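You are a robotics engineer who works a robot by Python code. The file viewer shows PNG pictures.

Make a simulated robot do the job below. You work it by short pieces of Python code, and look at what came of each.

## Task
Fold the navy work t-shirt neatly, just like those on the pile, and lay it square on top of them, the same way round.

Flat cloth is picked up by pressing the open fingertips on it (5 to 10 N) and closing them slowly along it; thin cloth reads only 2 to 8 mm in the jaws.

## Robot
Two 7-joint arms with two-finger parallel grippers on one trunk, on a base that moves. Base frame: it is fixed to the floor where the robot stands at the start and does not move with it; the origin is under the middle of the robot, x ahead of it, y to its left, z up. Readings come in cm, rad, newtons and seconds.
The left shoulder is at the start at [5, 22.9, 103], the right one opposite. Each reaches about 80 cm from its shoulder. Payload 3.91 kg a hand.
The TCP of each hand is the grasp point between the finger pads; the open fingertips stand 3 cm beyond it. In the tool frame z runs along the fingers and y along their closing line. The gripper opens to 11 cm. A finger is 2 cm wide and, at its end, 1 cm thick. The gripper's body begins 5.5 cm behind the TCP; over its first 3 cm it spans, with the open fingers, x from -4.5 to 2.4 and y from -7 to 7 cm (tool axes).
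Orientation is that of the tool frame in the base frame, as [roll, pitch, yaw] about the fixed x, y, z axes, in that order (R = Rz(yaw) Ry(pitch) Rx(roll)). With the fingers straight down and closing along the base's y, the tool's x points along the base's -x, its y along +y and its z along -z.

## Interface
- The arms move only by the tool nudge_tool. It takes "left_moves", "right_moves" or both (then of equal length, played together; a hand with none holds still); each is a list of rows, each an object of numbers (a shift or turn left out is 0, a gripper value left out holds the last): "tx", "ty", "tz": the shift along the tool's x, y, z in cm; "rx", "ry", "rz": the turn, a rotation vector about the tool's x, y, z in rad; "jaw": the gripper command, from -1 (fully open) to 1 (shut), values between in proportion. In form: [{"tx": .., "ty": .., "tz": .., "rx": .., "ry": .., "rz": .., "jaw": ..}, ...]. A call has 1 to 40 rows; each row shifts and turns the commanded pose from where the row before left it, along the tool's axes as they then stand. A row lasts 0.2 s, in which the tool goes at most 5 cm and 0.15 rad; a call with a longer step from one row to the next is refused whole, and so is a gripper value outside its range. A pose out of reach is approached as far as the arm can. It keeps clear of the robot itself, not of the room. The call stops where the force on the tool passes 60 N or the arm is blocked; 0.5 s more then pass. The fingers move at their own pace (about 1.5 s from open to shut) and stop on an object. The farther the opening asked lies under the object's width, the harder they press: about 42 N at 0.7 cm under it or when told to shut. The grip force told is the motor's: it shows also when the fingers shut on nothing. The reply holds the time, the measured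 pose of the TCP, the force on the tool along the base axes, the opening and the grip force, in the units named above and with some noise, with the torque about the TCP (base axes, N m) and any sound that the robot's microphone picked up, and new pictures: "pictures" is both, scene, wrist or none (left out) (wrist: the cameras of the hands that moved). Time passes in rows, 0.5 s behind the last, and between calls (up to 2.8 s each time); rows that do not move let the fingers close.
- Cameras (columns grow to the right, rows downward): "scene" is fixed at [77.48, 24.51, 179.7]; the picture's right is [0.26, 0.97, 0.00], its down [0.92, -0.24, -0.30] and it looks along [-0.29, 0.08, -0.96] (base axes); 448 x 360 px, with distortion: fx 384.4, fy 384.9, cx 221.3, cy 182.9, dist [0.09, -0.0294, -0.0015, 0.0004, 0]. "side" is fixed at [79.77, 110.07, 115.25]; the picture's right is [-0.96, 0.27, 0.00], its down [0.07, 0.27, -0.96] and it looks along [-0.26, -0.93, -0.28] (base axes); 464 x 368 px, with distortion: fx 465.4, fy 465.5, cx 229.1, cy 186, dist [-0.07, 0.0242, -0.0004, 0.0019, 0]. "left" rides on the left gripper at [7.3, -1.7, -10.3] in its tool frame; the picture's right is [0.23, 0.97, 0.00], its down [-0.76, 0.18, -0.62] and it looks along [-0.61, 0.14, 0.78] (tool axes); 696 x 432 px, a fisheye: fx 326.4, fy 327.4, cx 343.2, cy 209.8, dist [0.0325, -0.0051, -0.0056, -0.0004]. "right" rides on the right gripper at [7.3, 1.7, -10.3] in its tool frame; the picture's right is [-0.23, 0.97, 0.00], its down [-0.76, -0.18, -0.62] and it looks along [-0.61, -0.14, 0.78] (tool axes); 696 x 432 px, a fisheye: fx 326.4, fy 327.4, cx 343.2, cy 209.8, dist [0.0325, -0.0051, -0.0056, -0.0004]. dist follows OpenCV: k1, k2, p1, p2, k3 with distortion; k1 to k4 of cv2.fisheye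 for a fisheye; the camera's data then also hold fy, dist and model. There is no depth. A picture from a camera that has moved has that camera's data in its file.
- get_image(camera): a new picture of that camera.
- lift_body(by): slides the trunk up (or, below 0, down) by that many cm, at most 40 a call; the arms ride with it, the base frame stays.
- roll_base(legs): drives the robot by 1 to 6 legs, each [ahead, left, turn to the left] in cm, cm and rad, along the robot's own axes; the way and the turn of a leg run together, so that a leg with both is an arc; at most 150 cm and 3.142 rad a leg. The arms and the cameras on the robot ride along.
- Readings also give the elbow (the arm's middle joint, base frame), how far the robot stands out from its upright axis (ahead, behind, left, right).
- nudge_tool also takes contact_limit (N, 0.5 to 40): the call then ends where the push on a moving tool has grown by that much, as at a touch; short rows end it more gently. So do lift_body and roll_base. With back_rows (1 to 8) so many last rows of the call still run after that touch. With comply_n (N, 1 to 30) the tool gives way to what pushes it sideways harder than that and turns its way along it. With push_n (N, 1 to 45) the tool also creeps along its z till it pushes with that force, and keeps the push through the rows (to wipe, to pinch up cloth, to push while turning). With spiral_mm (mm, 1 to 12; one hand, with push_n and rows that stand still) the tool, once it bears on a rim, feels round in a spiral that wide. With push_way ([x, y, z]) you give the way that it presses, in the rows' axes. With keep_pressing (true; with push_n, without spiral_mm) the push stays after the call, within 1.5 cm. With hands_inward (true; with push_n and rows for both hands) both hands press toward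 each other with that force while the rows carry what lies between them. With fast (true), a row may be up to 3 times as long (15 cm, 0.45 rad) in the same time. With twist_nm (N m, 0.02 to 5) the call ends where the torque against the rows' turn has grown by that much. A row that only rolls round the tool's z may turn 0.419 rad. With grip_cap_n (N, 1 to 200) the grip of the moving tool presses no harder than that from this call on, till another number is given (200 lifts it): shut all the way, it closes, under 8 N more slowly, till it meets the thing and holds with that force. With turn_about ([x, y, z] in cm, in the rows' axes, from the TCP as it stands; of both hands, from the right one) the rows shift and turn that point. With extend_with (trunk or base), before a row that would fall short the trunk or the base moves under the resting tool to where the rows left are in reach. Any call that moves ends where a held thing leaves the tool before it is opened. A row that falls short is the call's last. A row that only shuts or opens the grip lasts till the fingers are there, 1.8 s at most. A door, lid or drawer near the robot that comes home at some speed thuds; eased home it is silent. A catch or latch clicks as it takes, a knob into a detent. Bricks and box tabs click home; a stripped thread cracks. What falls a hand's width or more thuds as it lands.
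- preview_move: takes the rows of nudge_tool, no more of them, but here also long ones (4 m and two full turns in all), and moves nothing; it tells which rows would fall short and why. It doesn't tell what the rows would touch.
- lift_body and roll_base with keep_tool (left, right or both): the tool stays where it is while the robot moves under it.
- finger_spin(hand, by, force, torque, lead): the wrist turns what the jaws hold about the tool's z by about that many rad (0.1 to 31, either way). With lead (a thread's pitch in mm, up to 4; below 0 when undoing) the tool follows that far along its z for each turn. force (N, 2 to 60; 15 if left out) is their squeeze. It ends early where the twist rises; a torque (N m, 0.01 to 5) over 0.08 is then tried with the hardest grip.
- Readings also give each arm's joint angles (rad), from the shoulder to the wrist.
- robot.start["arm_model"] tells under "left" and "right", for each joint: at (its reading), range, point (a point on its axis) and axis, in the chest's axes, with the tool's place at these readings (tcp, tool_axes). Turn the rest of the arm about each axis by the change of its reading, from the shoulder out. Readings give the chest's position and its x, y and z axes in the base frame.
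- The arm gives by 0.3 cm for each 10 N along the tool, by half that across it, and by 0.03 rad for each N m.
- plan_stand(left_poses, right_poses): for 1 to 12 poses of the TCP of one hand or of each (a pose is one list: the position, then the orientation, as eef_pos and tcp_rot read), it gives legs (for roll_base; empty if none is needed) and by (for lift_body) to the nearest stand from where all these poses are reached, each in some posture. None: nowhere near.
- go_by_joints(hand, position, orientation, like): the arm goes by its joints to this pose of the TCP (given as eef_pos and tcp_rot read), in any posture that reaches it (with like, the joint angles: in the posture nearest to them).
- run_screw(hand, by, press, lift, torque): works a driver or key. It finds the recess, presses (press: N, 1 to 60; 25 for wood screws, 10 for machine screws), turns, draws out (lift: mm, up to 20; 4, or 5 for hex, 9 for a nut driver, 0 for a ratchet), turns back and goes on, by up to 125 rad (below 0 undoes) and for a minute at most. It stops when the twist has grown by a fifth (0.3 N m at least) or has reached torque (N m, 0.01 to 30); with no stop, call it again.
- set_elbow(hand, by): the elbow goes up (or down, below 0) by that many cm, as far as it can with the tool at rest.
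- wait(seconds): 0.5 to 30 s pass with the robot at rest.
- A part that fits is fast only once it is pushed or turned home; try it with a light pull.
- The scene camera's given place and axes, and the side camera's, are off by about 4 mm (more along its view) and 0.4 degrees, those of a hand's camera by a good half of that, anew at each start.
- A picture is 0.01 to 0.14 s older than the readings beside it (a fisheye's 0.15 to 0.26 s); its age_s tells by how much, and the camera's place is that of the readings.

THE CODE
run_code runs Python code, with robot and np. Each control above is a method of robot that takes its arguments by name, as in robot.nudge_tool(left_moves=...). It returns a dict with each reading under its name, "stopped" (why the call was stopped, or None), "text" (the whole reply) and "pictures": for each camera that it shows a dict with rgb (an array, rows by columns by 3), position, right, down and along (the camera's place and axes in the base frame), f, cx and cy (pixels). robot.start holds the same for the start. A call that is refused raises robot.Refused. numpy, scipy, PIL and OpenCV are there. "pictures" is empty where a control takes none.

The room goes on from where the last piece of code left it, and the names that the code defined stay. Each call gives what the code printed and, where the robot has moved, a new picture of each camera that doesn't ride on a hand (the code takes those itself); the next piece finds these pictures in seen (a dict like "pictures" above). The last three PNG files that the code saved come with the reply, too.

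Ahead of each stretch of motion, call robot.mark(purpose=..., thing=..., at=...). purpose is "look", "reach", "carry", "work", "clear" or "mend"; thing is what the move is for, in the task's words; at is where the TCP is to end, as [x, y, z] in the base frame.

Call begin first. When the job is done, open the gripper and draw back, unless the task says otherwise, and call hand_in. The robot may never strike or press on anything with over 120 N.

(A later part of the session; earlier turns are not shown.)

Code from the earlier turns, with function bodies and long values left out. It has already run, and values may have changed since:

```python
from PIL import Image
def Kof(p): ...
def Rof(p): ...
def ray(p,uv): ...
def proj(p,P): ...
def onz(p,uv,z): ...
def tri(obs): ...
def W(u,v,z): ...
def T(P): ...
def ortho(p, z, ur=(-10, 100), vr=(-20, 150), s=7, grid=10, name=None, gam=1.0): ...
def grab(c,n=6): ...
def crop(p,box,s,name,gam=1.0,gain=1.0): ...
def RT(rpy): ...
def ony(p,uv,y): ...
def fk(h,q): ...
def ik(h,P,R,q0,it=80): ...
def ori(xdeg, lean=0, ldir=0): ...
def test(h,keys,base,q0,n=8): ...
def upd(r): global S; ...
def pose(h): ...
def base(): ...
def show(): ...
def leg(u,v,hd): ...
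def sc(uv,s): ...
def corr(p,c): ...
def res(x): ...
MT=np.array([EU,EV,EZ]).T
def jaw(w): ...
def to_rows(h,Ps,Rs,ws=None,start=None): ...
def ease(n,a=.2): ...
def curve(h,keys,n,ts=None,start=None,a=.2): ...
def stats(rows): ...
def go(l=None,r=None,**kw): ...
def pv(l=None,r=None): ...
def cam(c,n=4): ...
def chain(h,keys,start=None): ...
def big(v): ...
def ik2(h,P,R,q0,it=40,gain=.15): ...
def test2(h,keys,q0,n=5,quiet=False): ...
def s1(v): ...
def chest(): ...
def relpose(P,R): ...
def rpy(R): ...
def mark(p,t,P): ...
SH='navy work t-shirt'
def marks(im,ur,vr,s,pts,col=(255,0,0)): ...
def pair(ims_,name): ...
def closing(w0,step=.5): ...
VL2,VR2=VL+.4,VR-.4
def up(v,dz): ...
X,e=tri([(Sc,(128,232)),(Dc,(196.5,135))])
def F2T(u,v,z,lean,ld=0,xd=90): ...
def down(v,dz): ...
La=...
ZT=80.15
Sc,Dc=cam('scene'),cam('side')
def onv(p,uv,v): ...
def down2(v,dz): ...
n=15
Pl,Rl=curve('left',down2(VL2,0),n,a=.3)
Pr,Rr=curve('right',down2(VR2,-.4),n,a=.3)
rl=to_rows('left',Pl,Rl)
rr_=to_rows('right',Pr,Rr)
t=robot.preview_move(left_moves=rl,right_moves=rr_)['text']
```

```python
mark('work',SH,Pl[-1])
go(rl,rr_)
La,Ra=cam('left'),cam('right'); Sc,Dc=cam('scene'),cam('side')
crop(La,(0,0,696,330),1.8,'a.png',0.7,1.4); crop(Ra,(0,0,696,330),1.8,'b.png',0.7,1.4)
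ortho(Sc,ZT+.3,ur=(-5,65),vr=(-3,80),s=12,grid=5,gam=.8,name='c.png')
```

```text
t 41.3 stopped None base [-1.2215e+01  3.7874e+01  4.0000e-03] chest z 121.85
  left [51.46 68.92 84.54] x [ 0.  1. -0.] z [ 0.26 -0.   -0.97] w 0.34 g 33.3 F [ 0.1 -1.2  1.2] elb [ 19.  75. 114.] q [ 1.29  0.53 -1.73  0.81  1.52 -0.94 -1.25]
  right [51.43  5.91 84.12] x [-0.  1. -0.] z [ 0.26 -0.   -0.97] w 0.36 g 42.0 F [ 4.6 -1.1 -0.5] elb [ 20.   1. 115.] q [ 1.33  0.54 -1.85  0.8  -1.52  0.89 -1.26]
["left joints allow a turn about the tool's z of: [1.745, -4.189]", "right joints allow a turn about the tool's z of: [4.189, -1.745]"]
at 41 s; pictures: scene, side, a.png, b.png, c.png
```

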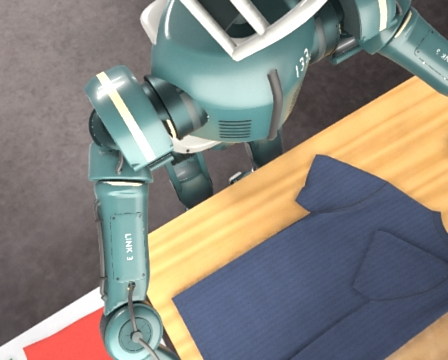

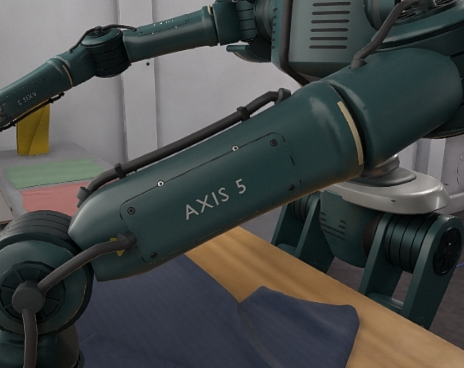

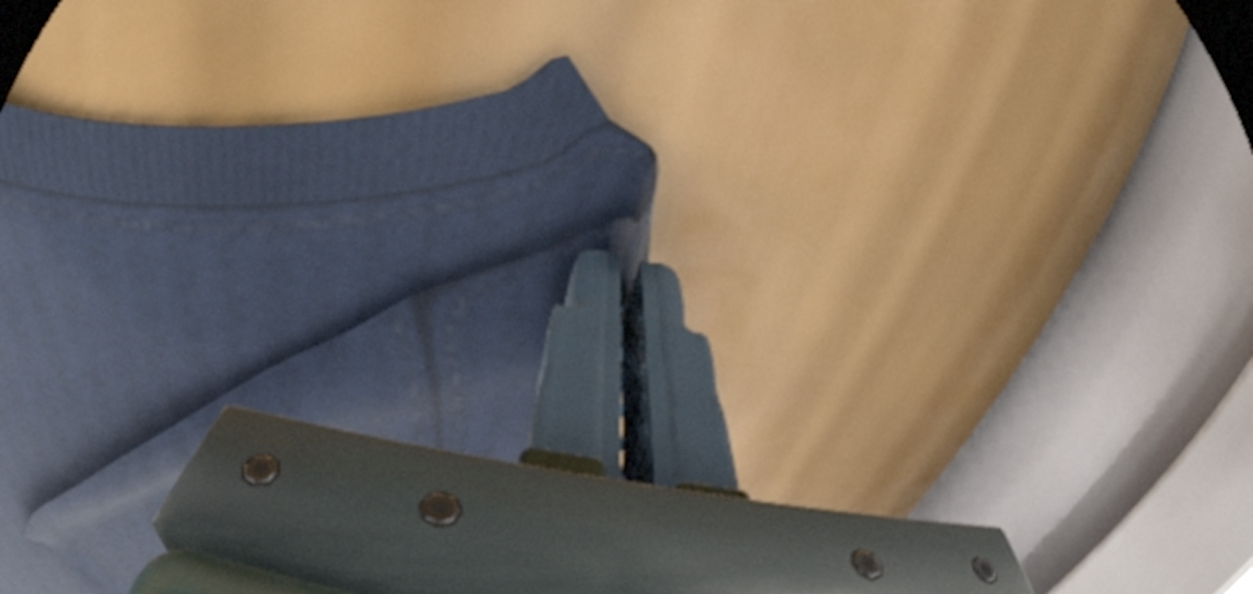

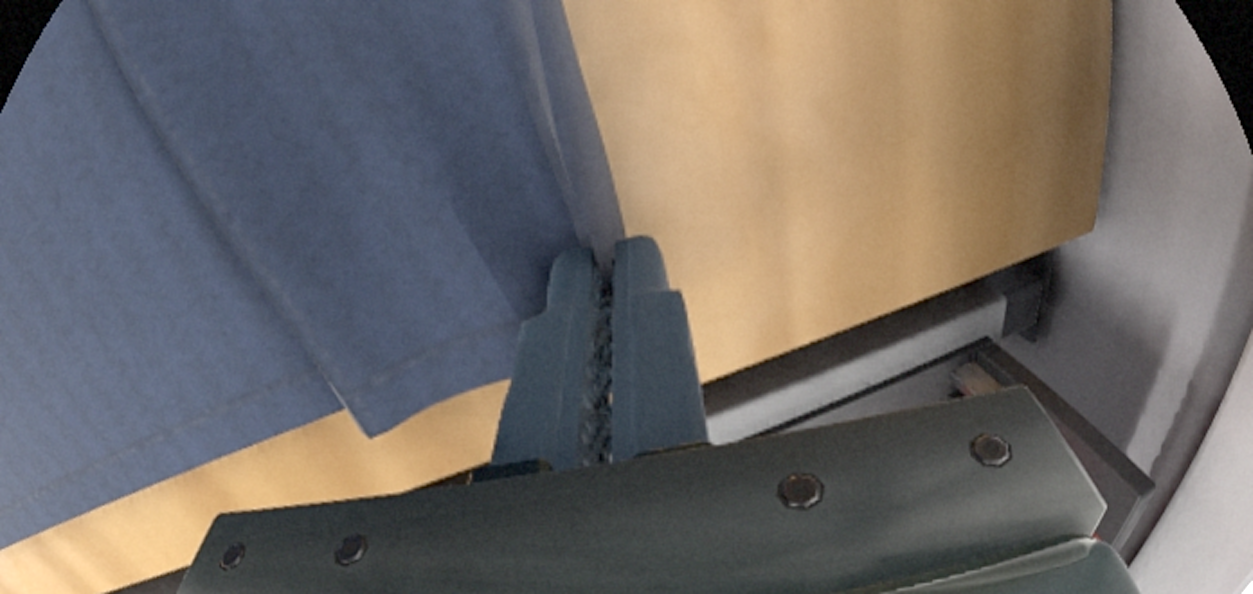

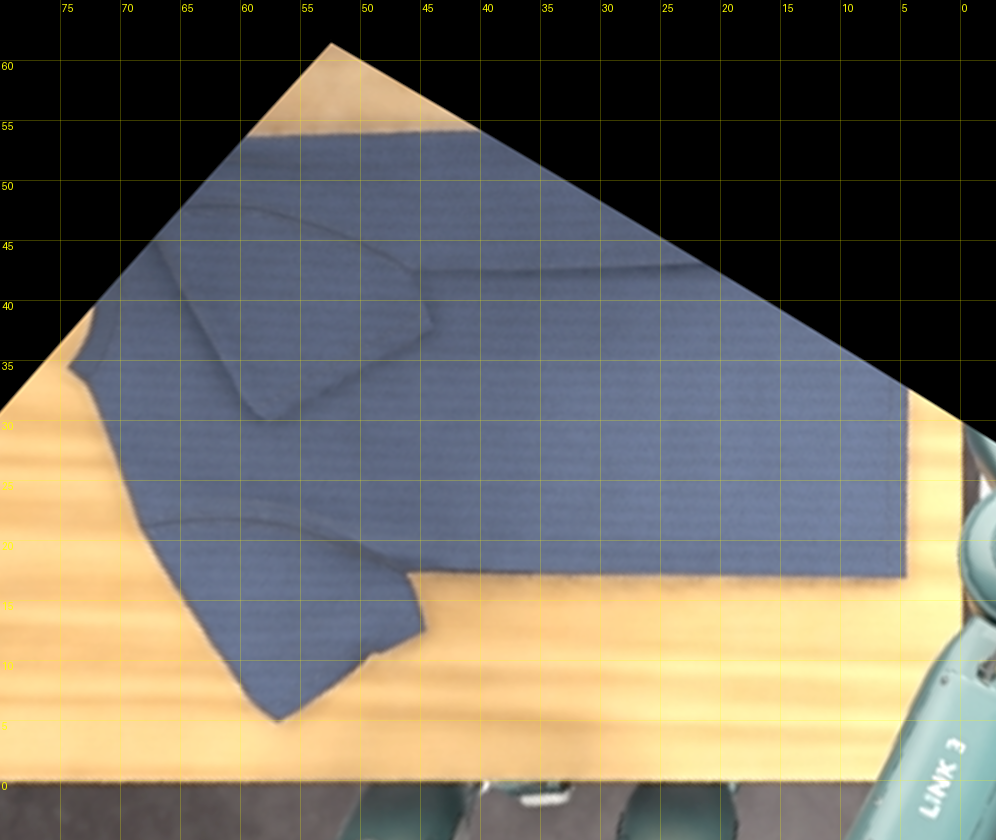

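```python
GL=np.array([8.7,56.3]); GR=np.array([20.2,6.5])
n=18
pl,Rl0=pose('left'); pr,Rr0=pose('right')
Pl,Rl=curve('left',[(pl-5*Rl0[:,2],Rl0),([32,63,95],ori(90,6,0)),([GL[0]+2,GL[1]+.5,91],ori(90)),([*GL,86],ori(90))],n,ts=[0,.14,.48,.87,1])
Pr,Rr=curve('right',[(pr-5*Rr0[:,2],Rr0),([36,6.3,95],ori(90,6,0)),([GR[0]+2,GR[1],91],ori(90)),([*GR,85.5],ori(90))],n,ts=[0,.14,.48,.87,1])
op=[dict(jaw=jaw(4.0))]
rl=op+to_rows('left',Pl,Rl); rr_=op+to_rows('right',Pr,Rr); print(stats(rl[1:]),stats(rr_[1:]))
t=robot.preview_move(left_moves=rl,right_moves=rr_)['text']; print(t)
if 'every row' in t:
    mark('clear',SH,pl-5*Rl0[:,2]); go(rl[:8],rr_[:8])
    Lm,Rm=cam('left'),cam('right')
    pair([ortho(Lm,ZT+.4,ur=(0,65),vr=(40,85),s=11,grid=5,gam=.7),ortho(Rm,ZT+.4,ur=(0,65),vr=(-3,25),s=11,grid=5,gam=.7)],'a.png')
    crop(Lm,(0,0,696,330),1.8,'b.png',0.7,1.4); crop(Rm,(0,0,696,330),1.8,'c.png',0.7,1.4)
```

```text
(np.float64(4.61), np.float64(0.03)) (np.float64(3.49), np.float64(0.029))
left hand would fall short: row 16 (row 16: joint 4 at its end (1 is at the shoulder); short by 2.3 cm and 0.0 rad; another posture of the arm reaches the last pose; with extend_with the robot looks for a place from which the rows are in reach)
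at 41 s; pictures: scene, side
```

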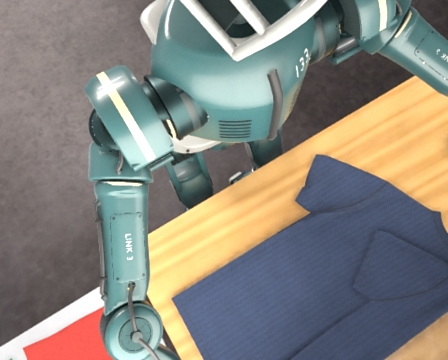

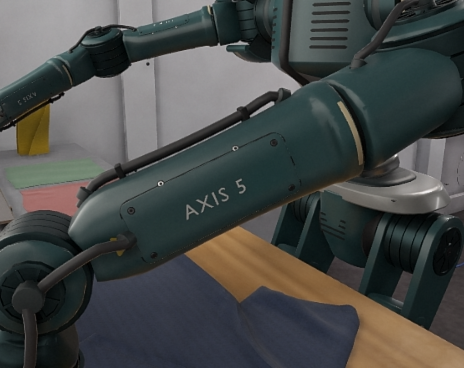

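```python
print(Pl[13:].round(1))
Pl,Rl=curve('left',[(pl-5*Rl0[:,2],Rl0),([32,63,94],ori(90)),([GL[0]+4,GL[1]+.7,88.5],ori(90,10,180)),([*GL,85],ori(90))],n,ts=[0,.14,.48,.84,1])
Pr,Rr=curve('right',[(pr-5*Rr0[:,2],Rr0),([36,6.3,94],ori(90,6,0)),([GR[0]+3,GR[1],88.5],ori(90)),([*GR,84.5],ori(90))],n,ts=[0,.14,.48,.84,1])
rl=op+to_rows('left',Pl,Rl); rr_=op+to_rows('right',Pr,Rr); print(stats(rl[1:]),stats(rr_[1:]))
pv(rl,rr_)
kl=[([*GL,83.4],ori(90)),([GL[0]+2,GL[1],83.4],ori(90)),([14,56.3,89],ori(90,10,180)),([21,56.3,95],ori(90,15,180)),([30,56.3,97],ori(90,15,180)),([40,56.3,91],ori(90,10,180)),([45,56.3,84.5],ori(90,5,180))]
pv(rl+to_rows('left',[k[0] for k in kl],[k[1] for k in kl],start=(Pl[-1],Rl[-1])))
```

```text
[[12.  57.2 91.8]
 [10.3 56.7 90.6]
 [ 9.3 56.4 88.5]
 [ 8.8 56.3 86.9]
 [ 8.7 56.3 86. ]]
(np.float64(4.57), np.float64(0.06)) (np.float64(3.42), np.float64(0.029))
every row is in reach
every row is in reach
at 41 s; pictures: scene, side
```

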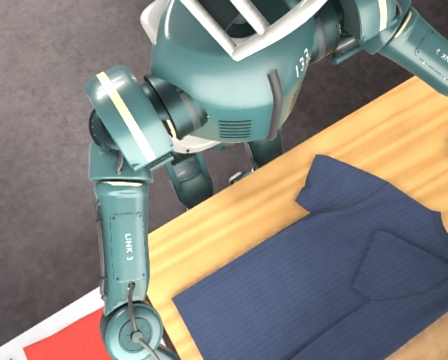

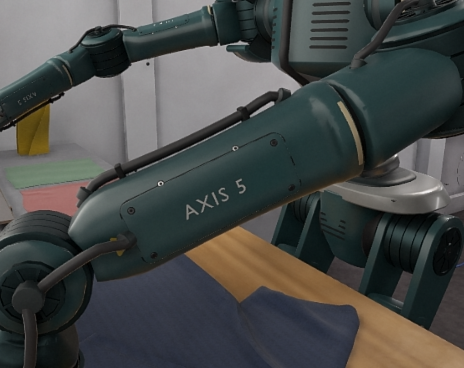

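```python
mark('clear',SH,pl); go(op+[dict()],op+[dict()])
rl=to_rows('left',Pl,Rl); rr_=to_rows('right',Pr,Rr)
mark('reach',SH,[*GL,85]); go(rl,rr_)
La,Ra=cam('left'),cam('right'); Sc,Dc=cam('scene'),cam('side')
pair([marks(ortho(La,ZT+.3,ur=(-2,30),vr=(42,72),s=18,grid=5,gam=.7),(-2,30),(42,72),18,[GL]),marks(ortho(Ra,ZT+.1,ur=(8,40),vr=(-3,22),s=18,grid=5,gam=.7),(8,40),(-3,22),18,[GR])],'a.png')
pair([Image.fromarray((255*(p['rgb'][:330]/255.)**.65).astype(np.uint8)) for p in (La,Ra)],'b.png')
ortho(Sc,ZT+.3,ur=(-5,65),vr=(-3,80),s=12,grid=5,gam=.8,name='c.png')
```

```text
t 42.4 stopped None base [-1.2215e+01  3.7874e+01  4.0000e-03] chest z 121.85
  left [51.47 69.02 84.54] x [ 0.  1. -0.] z [ 0.26 -0.   -0.97] w 4.06 g 0.1 F [ 0.4 -0.4  0.9] elb [ 19.  75. 114.] q [ 1.29  0.53 -1.73  0.8   1.52 -0.94 -1.25]
  right [51.48  5.91 84.16] x [0. 1. 0.] z [ 0.26 -0.   -0.97] w 3.95 g 0.0 F [ 4.9 -2.  -0.5] elb [ 20.   1. 115.] q [ 1.33  0.54 -1.85  0.8  -1.52  0.89 -1.26]
['left_mean force: [0.56, -0.43, 0.99]', 'right_mean force: [5.25, -0.39, -0.58]', "left joints allow a turn about the tool's z of: [1.745, -4.189]", "right joints allow a turn about the tool's z of: [4.189, -1.745]"]
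t 46.5 stopped None base [-1.2215e+01  3.7874e+01  4.0000e-03] chest z 122.09
  left [ 8.72 56.18 84.94] x [-0.    1.    0.01] z [ 0.    0.01 -1.  ] w 4.06 g 0.1 F [ 0.4 -0.3  1.1] elb [ 11.  84. 114.] q [ 1.21  0.92 -2.1   2.44  0.78 -1.28  0.14]
  right [20.24  6.47 84.45] x [-0.  1.  0.] z [ 0.  0. -1.] w 3.98 g 0.0 F [ 5.1 -2.1 -0.5] elb [  5. -14. 120.] q [ 1.45  1.23 -2.12  2.09 -1.98  1.03 -0.57]
["left joints allow a turn about the tool's z of: [3.491, -3.142]", "right joints allow a turn about the tool's z of: [3.665, -2.443]"]
at 46 s; pictures: scene, side, a.png, b.png, c.png
```

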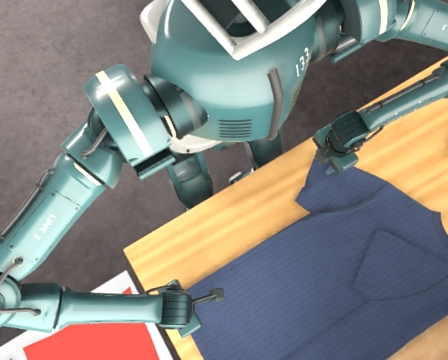

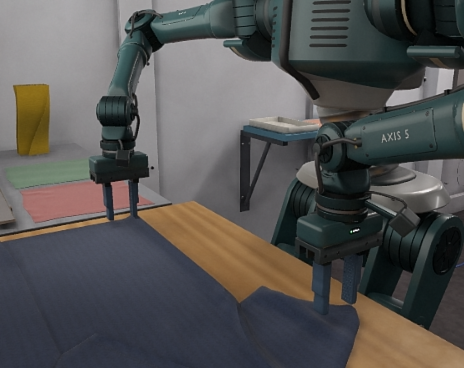

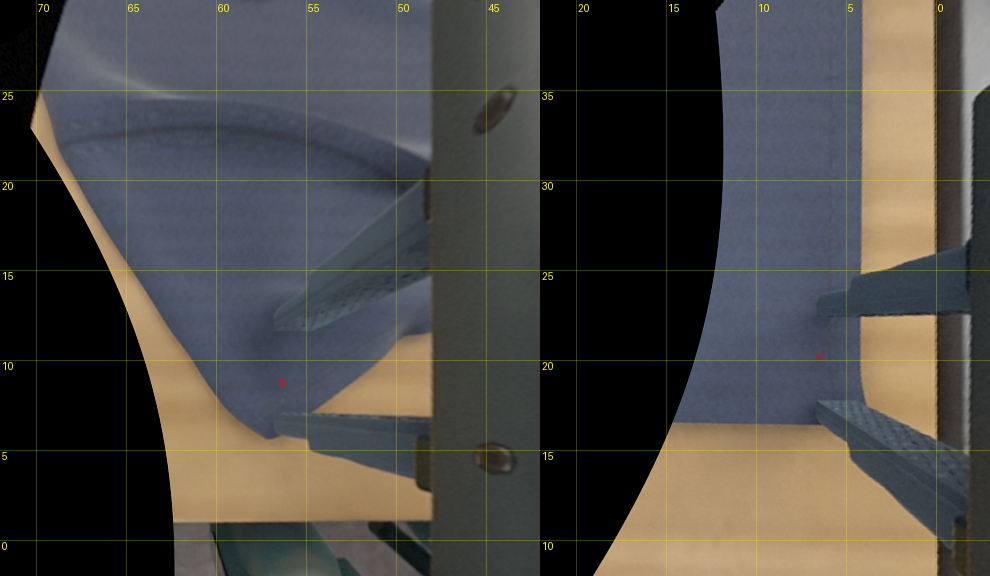

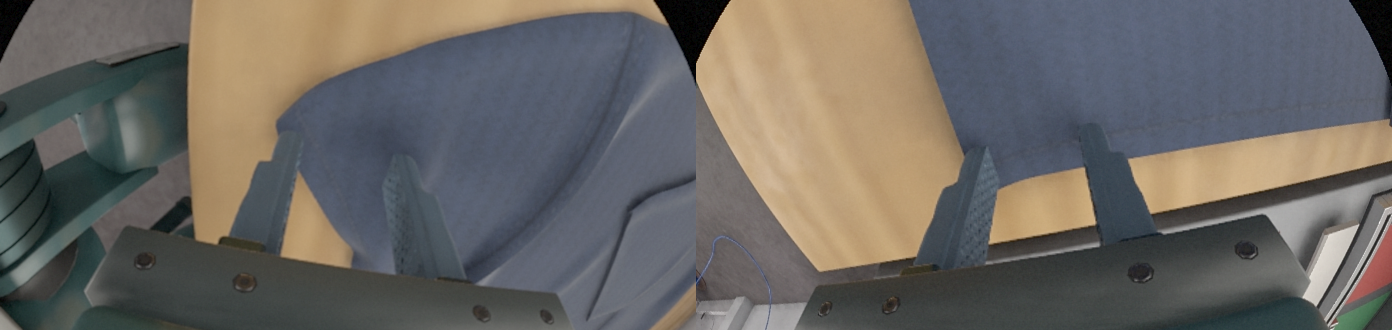

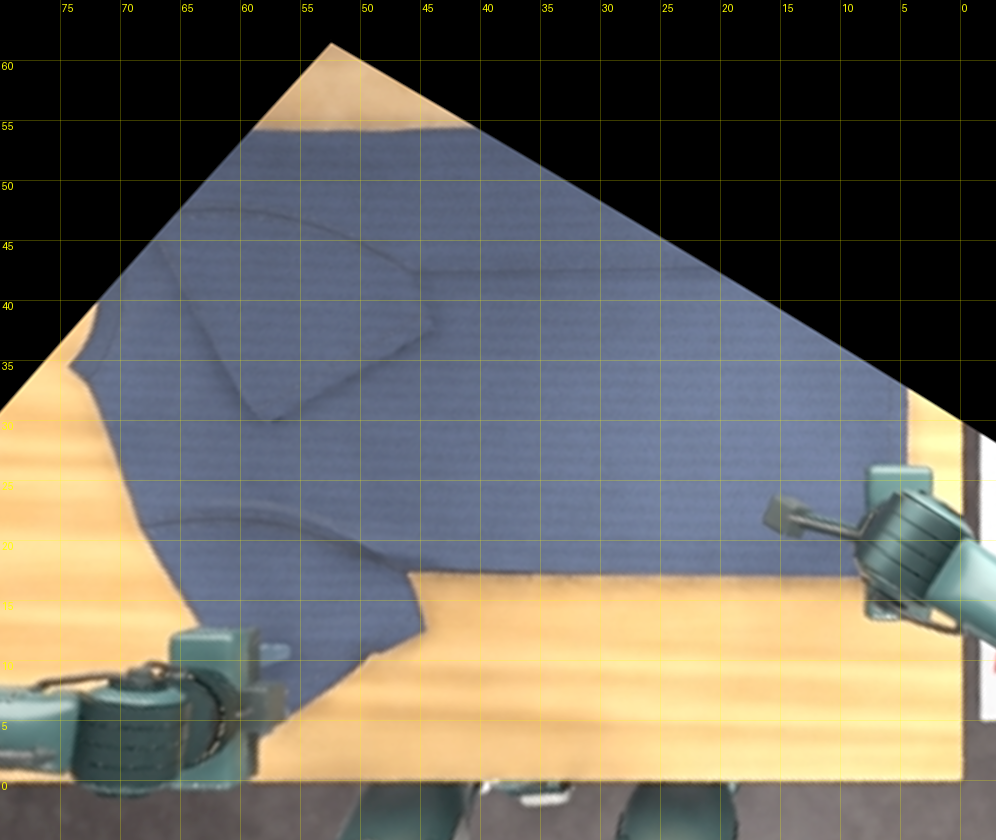

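```python
GL=np.array([9.2,56.5]); GR=np.array([19.9,6.1])
mark('reach',SH,[*GL,83.4])
rl=to_rows('left',[[*GL,84.3],[*GL,83.8]],[ori(90)]*2)+[dict()]*6
rr_=to_rows('right',[[*GR,83.9],[*GR,83.3]],[ori(90)]*2)+[dict()]*6
def pinch(w0,sgn,n=9,wend=.85):
    ws=np.linspace(w0,wend,n+1)[1:]; st_=(w0-wend)/n
    return [dict(ty=sgn*st_/2,jaw=jaw(w)) for w in ws]+[dict(jaw=1),dict()]
go(rl,rr_,push_n=8)
mark('work',SH,[GL[0]+1.6,GL[1],83.4])
go(pinch(4,1),pinch(4,1),push_n=8)
La,Ra=cam('left'),cam('right')
crop(La,(150,20,600,300),2.5,'a.png',0.7,1.4); crop(Ra,(150,20,600,300),2.5,'b.png',0.7,1.4)
```

```text
t 48.4 stopped None base [-1.2215e+01  3.7874e+01  4.0000e-03] chest z 122.09
  left [ 9.11 56.5  83.28] x [ 0.  1. -0.] z [ 0. -0. -1.] w 3.95 g 0.0 F [ 0.5 -0.1  7.5] elb [ 11.  84. 113.] q [ 1.18  0.92 -2.1   2.39  0.75 -1.23  0.11]
  right [19.83  6.1  83.05] x [0. 1. 0.] z [ 0. -0. -1.] w 3.98 g 0.3 F [ 3.7 -3.   8.4] elb [  5. -14. 119.] q [ 1.41  1.22 -2.13  2.06 -2.01  0.99 -0.57]
['left_mean force: [0.69, 0.17, 5.27]', 'right_mean force: [4.38, -2.03, 9.63]', "left joints allow a turn about the tool's z of: [3.316, -4.363]", "right joints allow a turn about the tool's z of: [3.665, -2.443]"]
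t 51.1 stopped None base [-1.2215e+01  3.7874e+01  4.0000e-03] chest z 122.09
  left [10.64 56.48 83.33] x [ 0.    1.   -0.01] z [-0.   -0.01 -1.  ] w 0.31 g 30.9 F [-0.5 -0.3  6.5] elb [ 11.  84. 114.] q [ 1.21  0.92 -2.09  2.35  0.81 -1.21  0.06]
  right [21.47  6.15 83.05] x [-0.  1.  0.] z [ 0.  0. -1.] w 0.31 g 29.8 F [ 3.7 -2.   7.7] elb [  6. -13. 119.] q [ 1.41  1.19 -2.11  2.01 -1.96  0.99 -0.61]
['left_mean force: [-0.69, -0.64, 8.37]', 'right_mean force: [4.21, -0.48, 7.29]', "left joints allow a turn about the tool's z of: [3.316, -4.363]", "right joints allow a turn about the tool's z of: [3.665, -2.443]"]
at 51 s; pictures: scene, side, a.png, b.png
```

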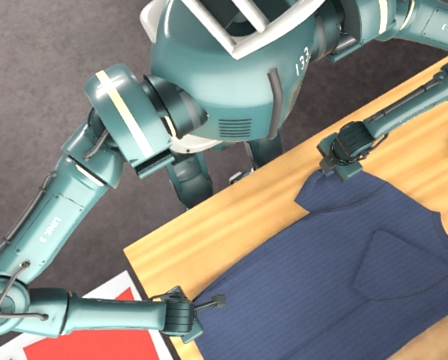

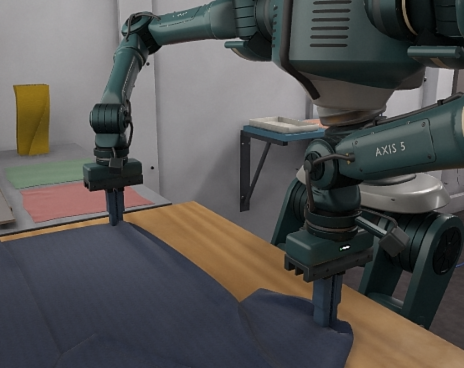

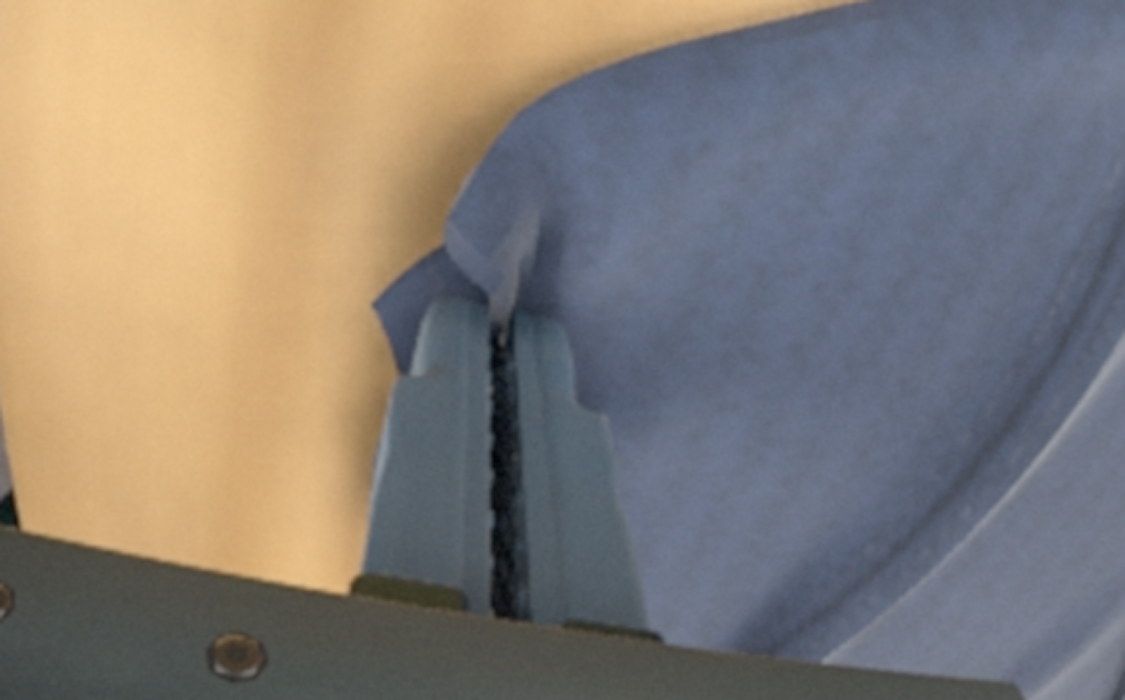

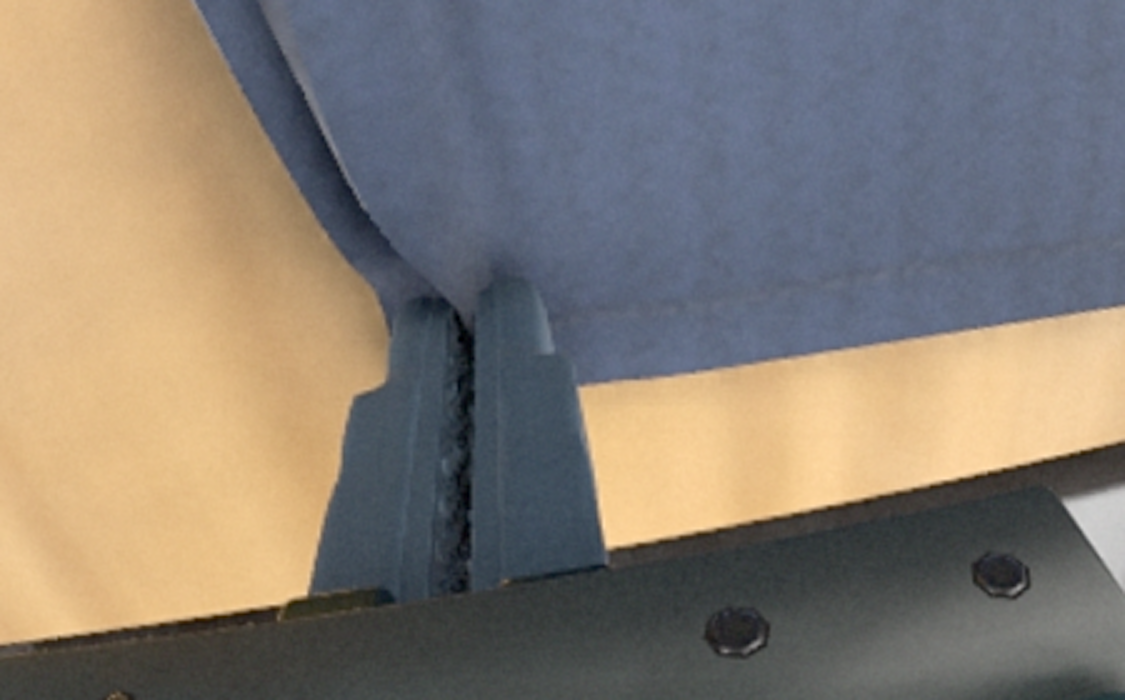

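```python
zl,zr=80.33,80.05
kl=[F2T(14,56.5,zl+5,9,180),F2T(21,56.5,zl+11.5,14,180),F2T(28.5,56.5,zl+13.5,15,180),F2T(35,56.5,zl+10,15,180),F2T(39.5,56.5,zl+5.5,14,180)]
kr=[F2T(22.3,6.1,zr+1.8,4,180),F2T(24.6,6.1,zr+4,10,180),F2T(27.2,6.1,zr+4.9,18,180),F2T(29.2,6.1,zr+4,26,180),F2T(30.2,6.1,zr+2.8,32,180)]
ts=[0,.15,.39,.61,.82,1]; n=18
Pl,Rl=curve('left',kl,n,ts=ts,a=.25); Pr,Rr=curve('right',kr,n,ts=ts,a=.25)
rl=to_rows('left',Pl,Rl); rr_=to_rows('right',Pr,Rr); print(stats(rl),stats(rr_))
t=robot.preview_move(left_moves=rl,right_moves=rr_)['text']; print(t)
def both(La,Ra,name): pair([Image.fromarray((255*(p['rgb'][:330]/255.)**.65).astype(np.uint8)) for p in (La,Ra)],name)
if 'every row' in t:
    mark('work',SH,Pl[-1]); go(rl,rr_)
    La,Ra=cam('left'),cam('right'); Sc,Dc=cam('scene'),cam('side')
    pair([ortho(La,ZT+.6,ur=(15,65),vr=(40,80),s=14,grid=5,gam=.7),ortho(Ra,ZT+.4,ur=(15,65),vr=(-3,30),s=14,grid=5,gam=.7)],'a.png')
    both(La,Ra,'b.png')
    ortho(Sc,ZT+.6,ur=(5,65),vr=(-3,80),s=12,grid=5,gam=.8,name='c.png')
```

```text
(np.float64(2.88), np.float64(0.058)) (np.float64(1.01), np.float64(0.045))
every row is in reach
t 55.2 stopped None base [-1.2215e+01  3.7874e+01  4.0000e-03] chest z 122.11
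  left [40.39 56.51 88.52] x [-0.  1.  0.] z [-0.25  0.   -0.97] w 0.31 g 30.5 F [-0.  -0.1  0.6] elb [ 21.  72. 117.] q [ 1.39  0.43 -1.78  1.06  1.71 -1.45 -0.96]
  right [31.79  6.09 85.  ] x [ 0.  1. -0.] z [-0.53 -0.   -0.85] w 0.31 g 29.4 F [ 5.1 -1.  -0.3] elb [ 18.  -3. 116.] q [ 1.37  0.68 -1.97  1.1  -1.25  1.55 -1.19]
["left joints allow a turn about the tool's z of: [1.92, -4.014]", "right joints allow a turn about the tool's z of: [4.363, -1.745]"]
at 55 s; pictures: scene, side, a.png, b.png, c.png
```

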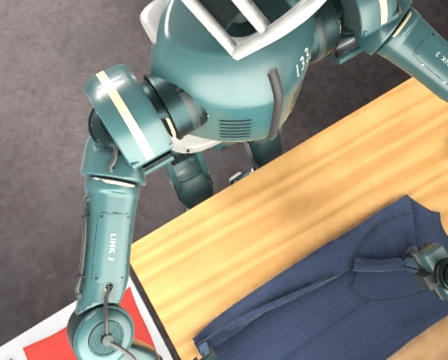

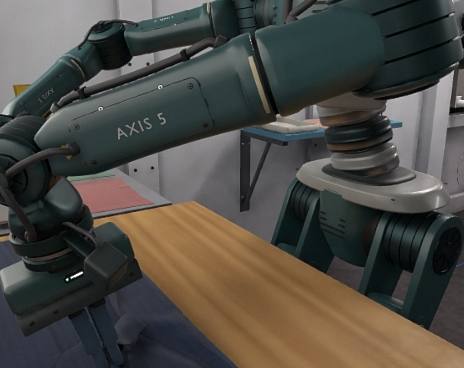

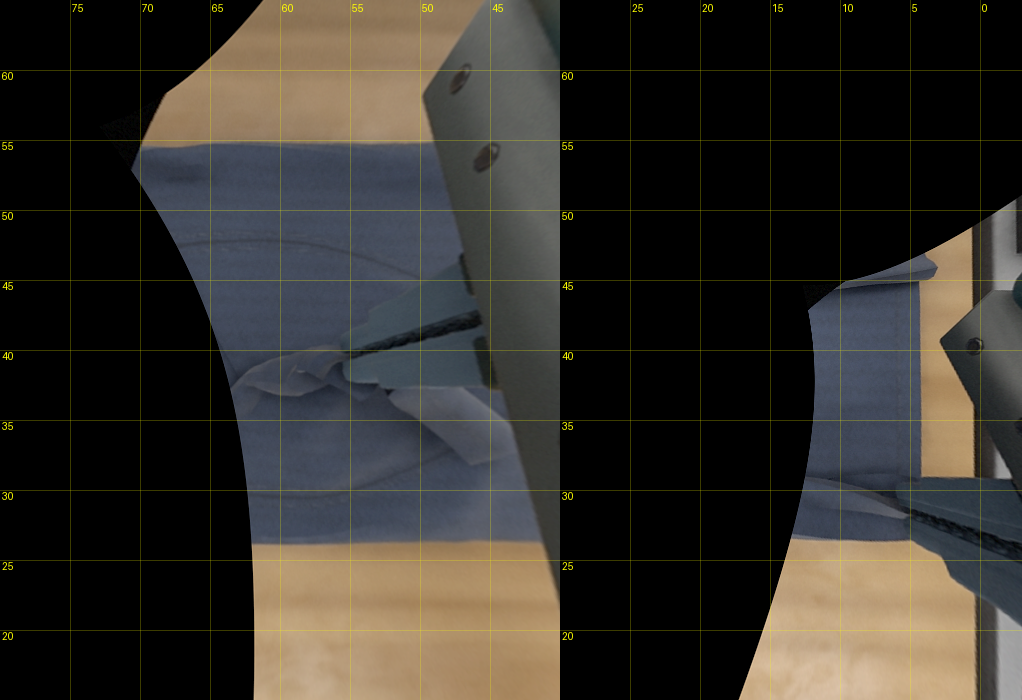

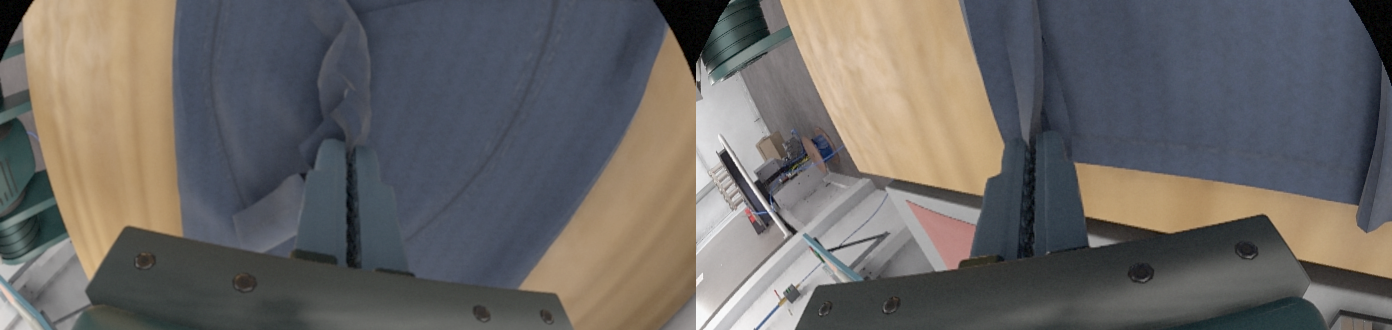

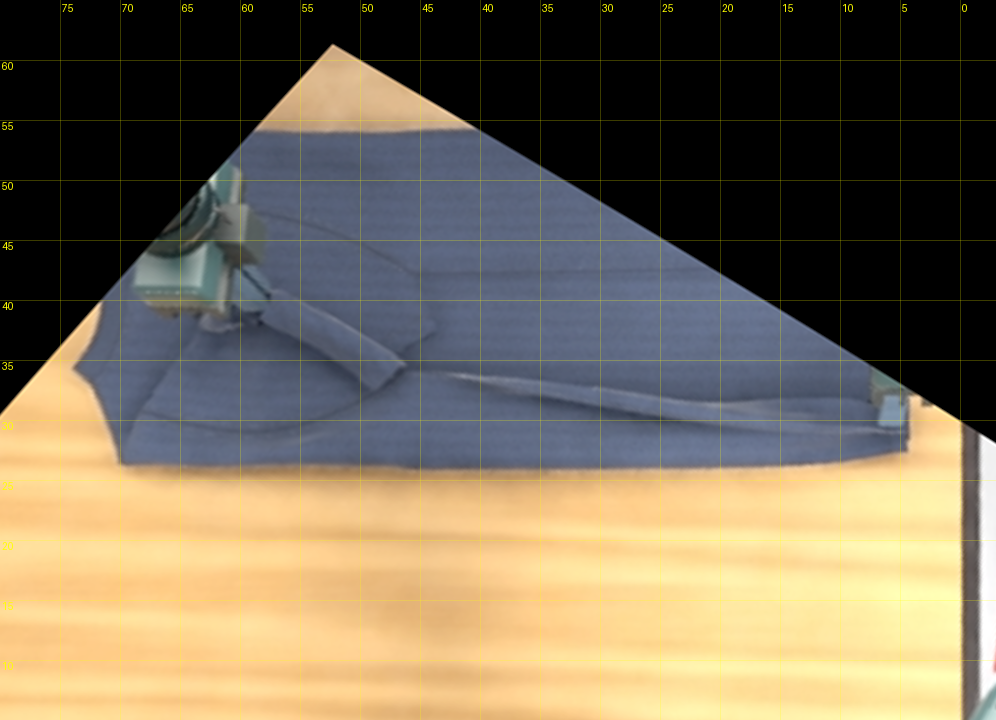

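```python
n=7
Pl,Rl=curve('left',[F2T(41.8,56.7,zl+3.6,13,180),F2T(43.2,56.8,zl+1.9,12,180)],n,ts=[0,.5,1],a=.3)
Pr,Rr=curve('right',[F2T(31.5,6.0,zr+2.1,33,180),F2T(32.4,5.9,zr+1.4,33,180)],n,ts=[0,.5,1],a=.3)
rl=to_rows('left',Pl,Rl); rr_=to_rows('right',Pr,Rr)
t=robot.preview_move(left_moves=rl,right_moves=rr_)['text']; print(t)
def look2():
    global La,Ra,Sc,Dc
    La,Ra=cam('left'),cam('right'); Sc,Dc=cam('scene'),cam('side')
    pair([ortho(La,ZT+.6,ur=(15,65),vr=(40,80),s=14,grid=5,gam=.7),ortho(Ra,ZT+.4,ur=(15,65),vr=(-3,30),s=14,grid=5,gam=.7)],'a.png')
    both(La,Ra,'b.png')
    ortho(Sc,ZT+.6,ur=(15,65),vr=(-3,80),s=14,grid=5,gam=.8,name='c.png')
if 'every row' in t:
    mark('work',SH,Pl[-1]); go(rl,rr_); look2()
```

```text
every row is in reach
t 57.0 stopped None base [-1.2215e+01  3.7874e+01  4.0000e-03] chest z 122.11
  left [43.81 56.84 85.19] x [-0.01  1.    0.  ] z [-0.21  0.   -0.98] w 0.31 g 30.5 F [ 0.1 -0.   0.9] elb [ 22.  68. 114.] q [ 1.32  0.3  -1.76  0.76  1.69 -1.4  -1.11]
  right [34.09  5.89 83.98] x [0. 1. 0.] z [-0.54  0.   -0.84] w 0.31 g 29.6 F [ 5.  -0.9 -0.3] elb [ 19.  -0. 115.] q [ 1.33  0.58 -1.95  0.9  -1.23  1.59 -1.3 ]
["left joints allow a turn about the tool's z of: [1.745, -4.189]", "right joints allow a turn about the tool's z of: [4.363, -1.745]"]
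at 57 s; pictures: scene, side, a.png, b.png, c.png
```

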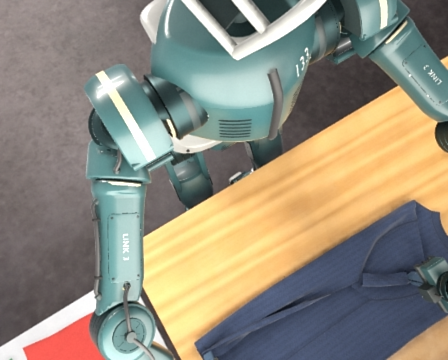

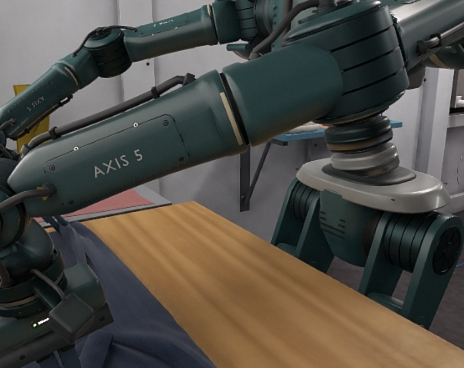

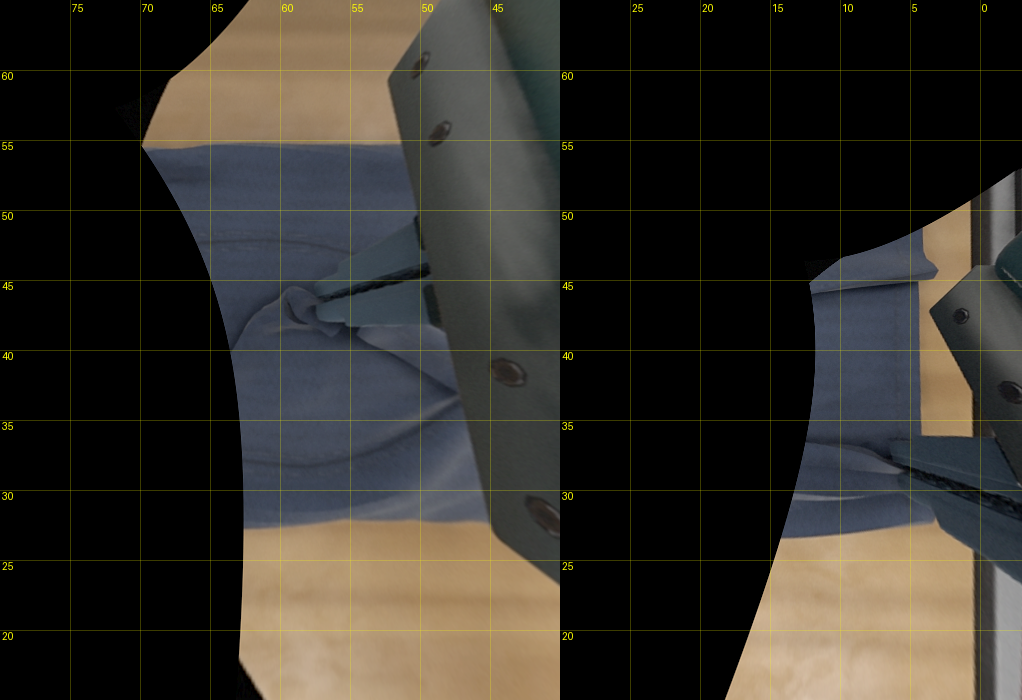

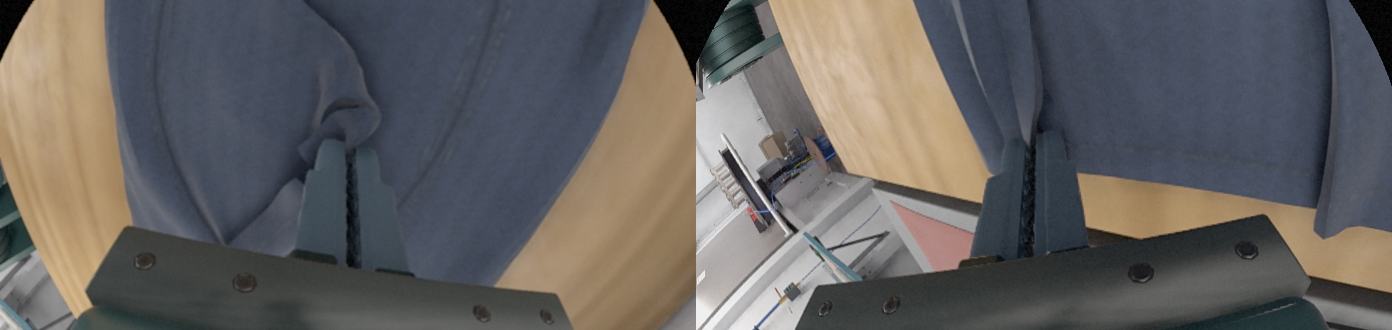

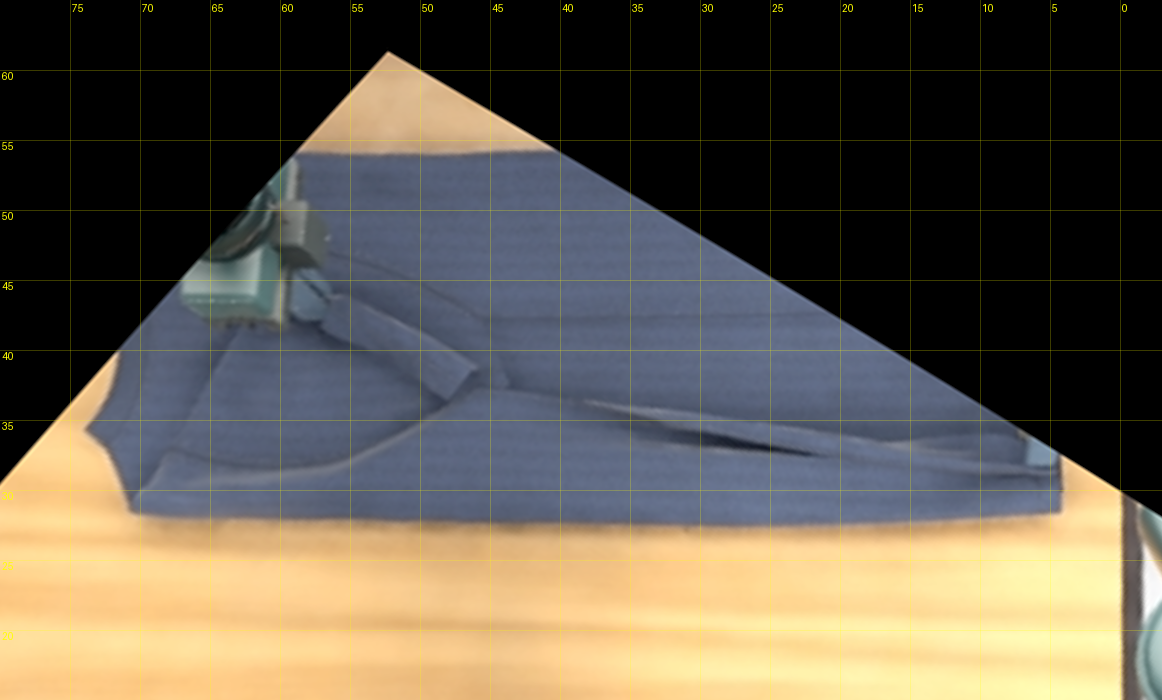

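```python
op=[dict(jaw=jaw(2.2)),dict()]
n=9
Pl,Rl=curve('left',[F2T(47.5,56.8,zl+1.7,0),F2T(50,56.8,zl+4,6),F2T(49,56,zl+13,8)],n,ts=[0,.36,.6,1],a=.2)
Pr,Rr=curve('right',[F2T(37.5,5.9,zr+1.3,20,180),F2T(40,5.9,zr+4,10,180),F2T(40,6,zr+13,0,180)],n,ts=[0,.36,.6,1],a=.2)
rl=op+to_rows('left',Pl,Rl); rr_=op+to_rows('right',Pr,Rr); print(stats(rl[2:]),stats(rr_[2:]))
t=robot.preview_move(left_moves=rl,right_moves=rr_)['text']; print(t)
if 'every row' in t:
    mark('clear',SH,Pl[-1]); go(rl,rr_); look2()
```

```text
(np.float64(3.36), np.float64(0.074)) (np.float64(3.23), np.float64(0.093))
every row is in reach
t 63.1 stopped None base [-1.2215e+01  3.7874e+01  4.0000e-03] chest z 122.01
  left [48.53 56.05 96.27] x [0. 1. 0.] z [ 0.14 -0.   -0.99] w 2.21 g 0.0 F [ 0.6 -0.5  0.8] elb [ 21.  72. 121.] q [ 1.56  0.45 -1.8   1.12  1.58 -1.25 -0.89]
  right [40.03  6.01 96.03] x [-0.  1. -0.] z [-0.01 -0.   -1.  ] w 2.21 g 0.1 F [ 5.2 -1.9 -0.7] elb [ 15.  -7. 123.] q [ 1.66  0.86 -1.94  1.44 -1.47  1.29 -1.02]
["left joints allow a turn about the tool's z of: [2.094, -3.84]", "right joints allow a turn about the tool's z of: [4.014, -1.92]"]
at 63 s; pictures: scene, side, a.png, b.png, c.png
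```

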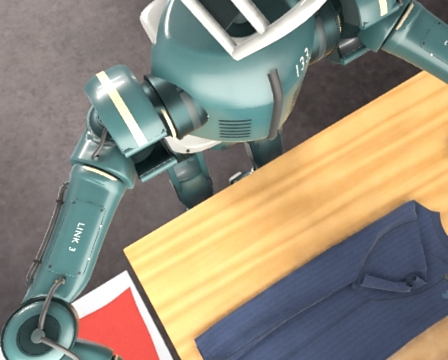

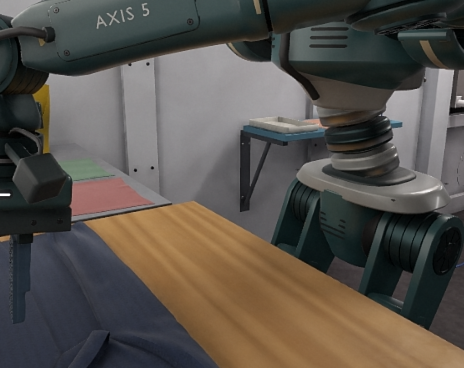

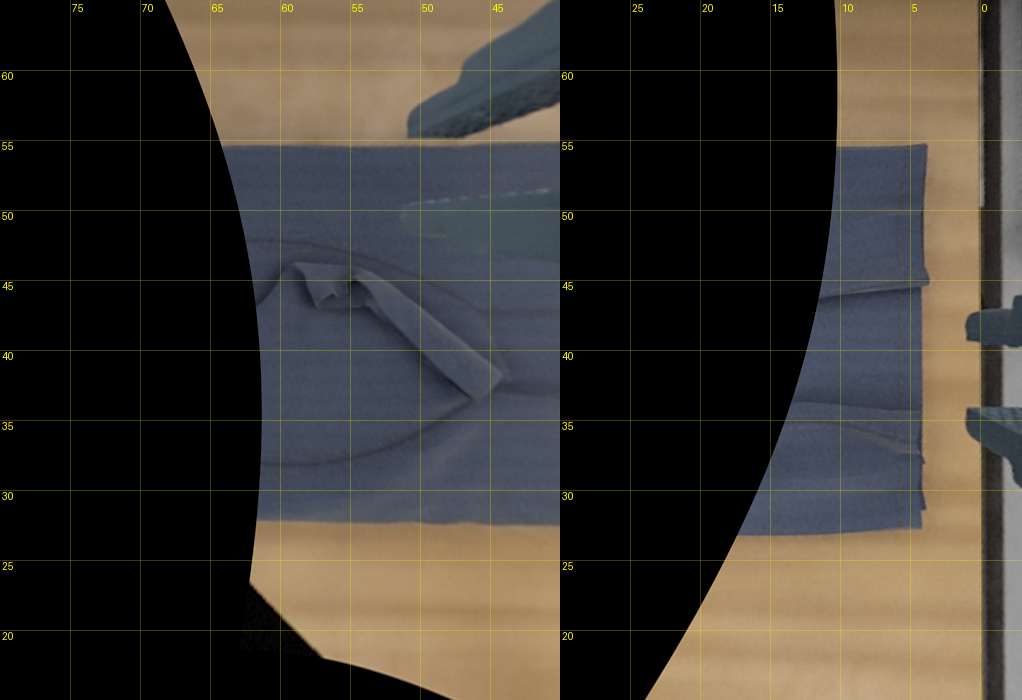

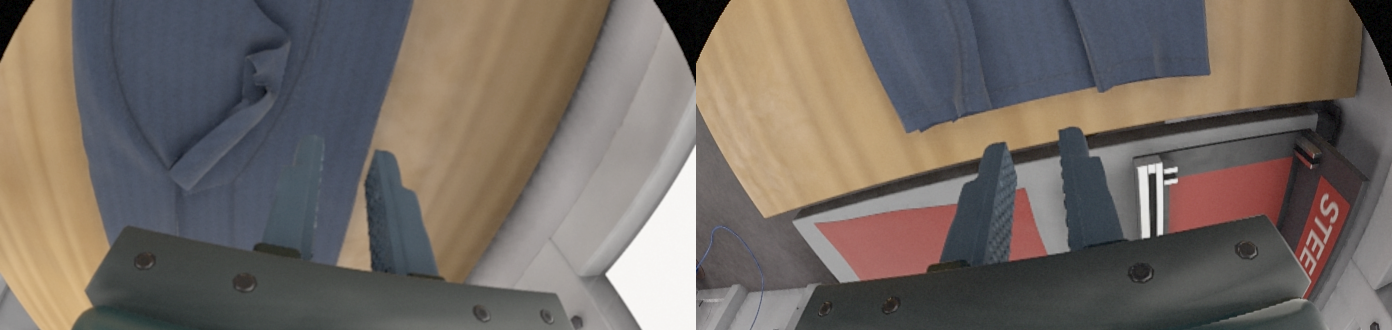

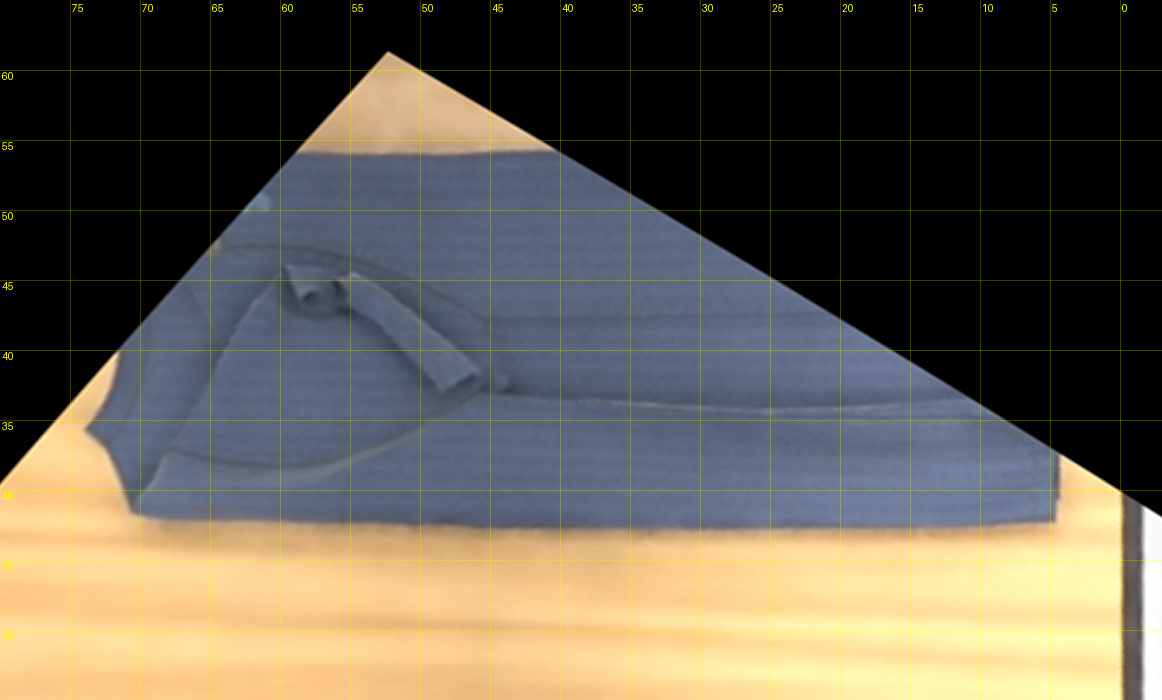

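```python
La=cam('left',10); Sc=cam('scene',10); Dc=cam('side',10)
crop(La,(140,0,340,220),5,'a.png',.8,2.0); crop(Sc,(340,240,448,320),9,'b.png',1,1.7); crop(Dc,(0,280,200,368),6,'c.png',.8,2.2)
```

```text
at 63 s; pictures: a.png, b.png, c.png
```

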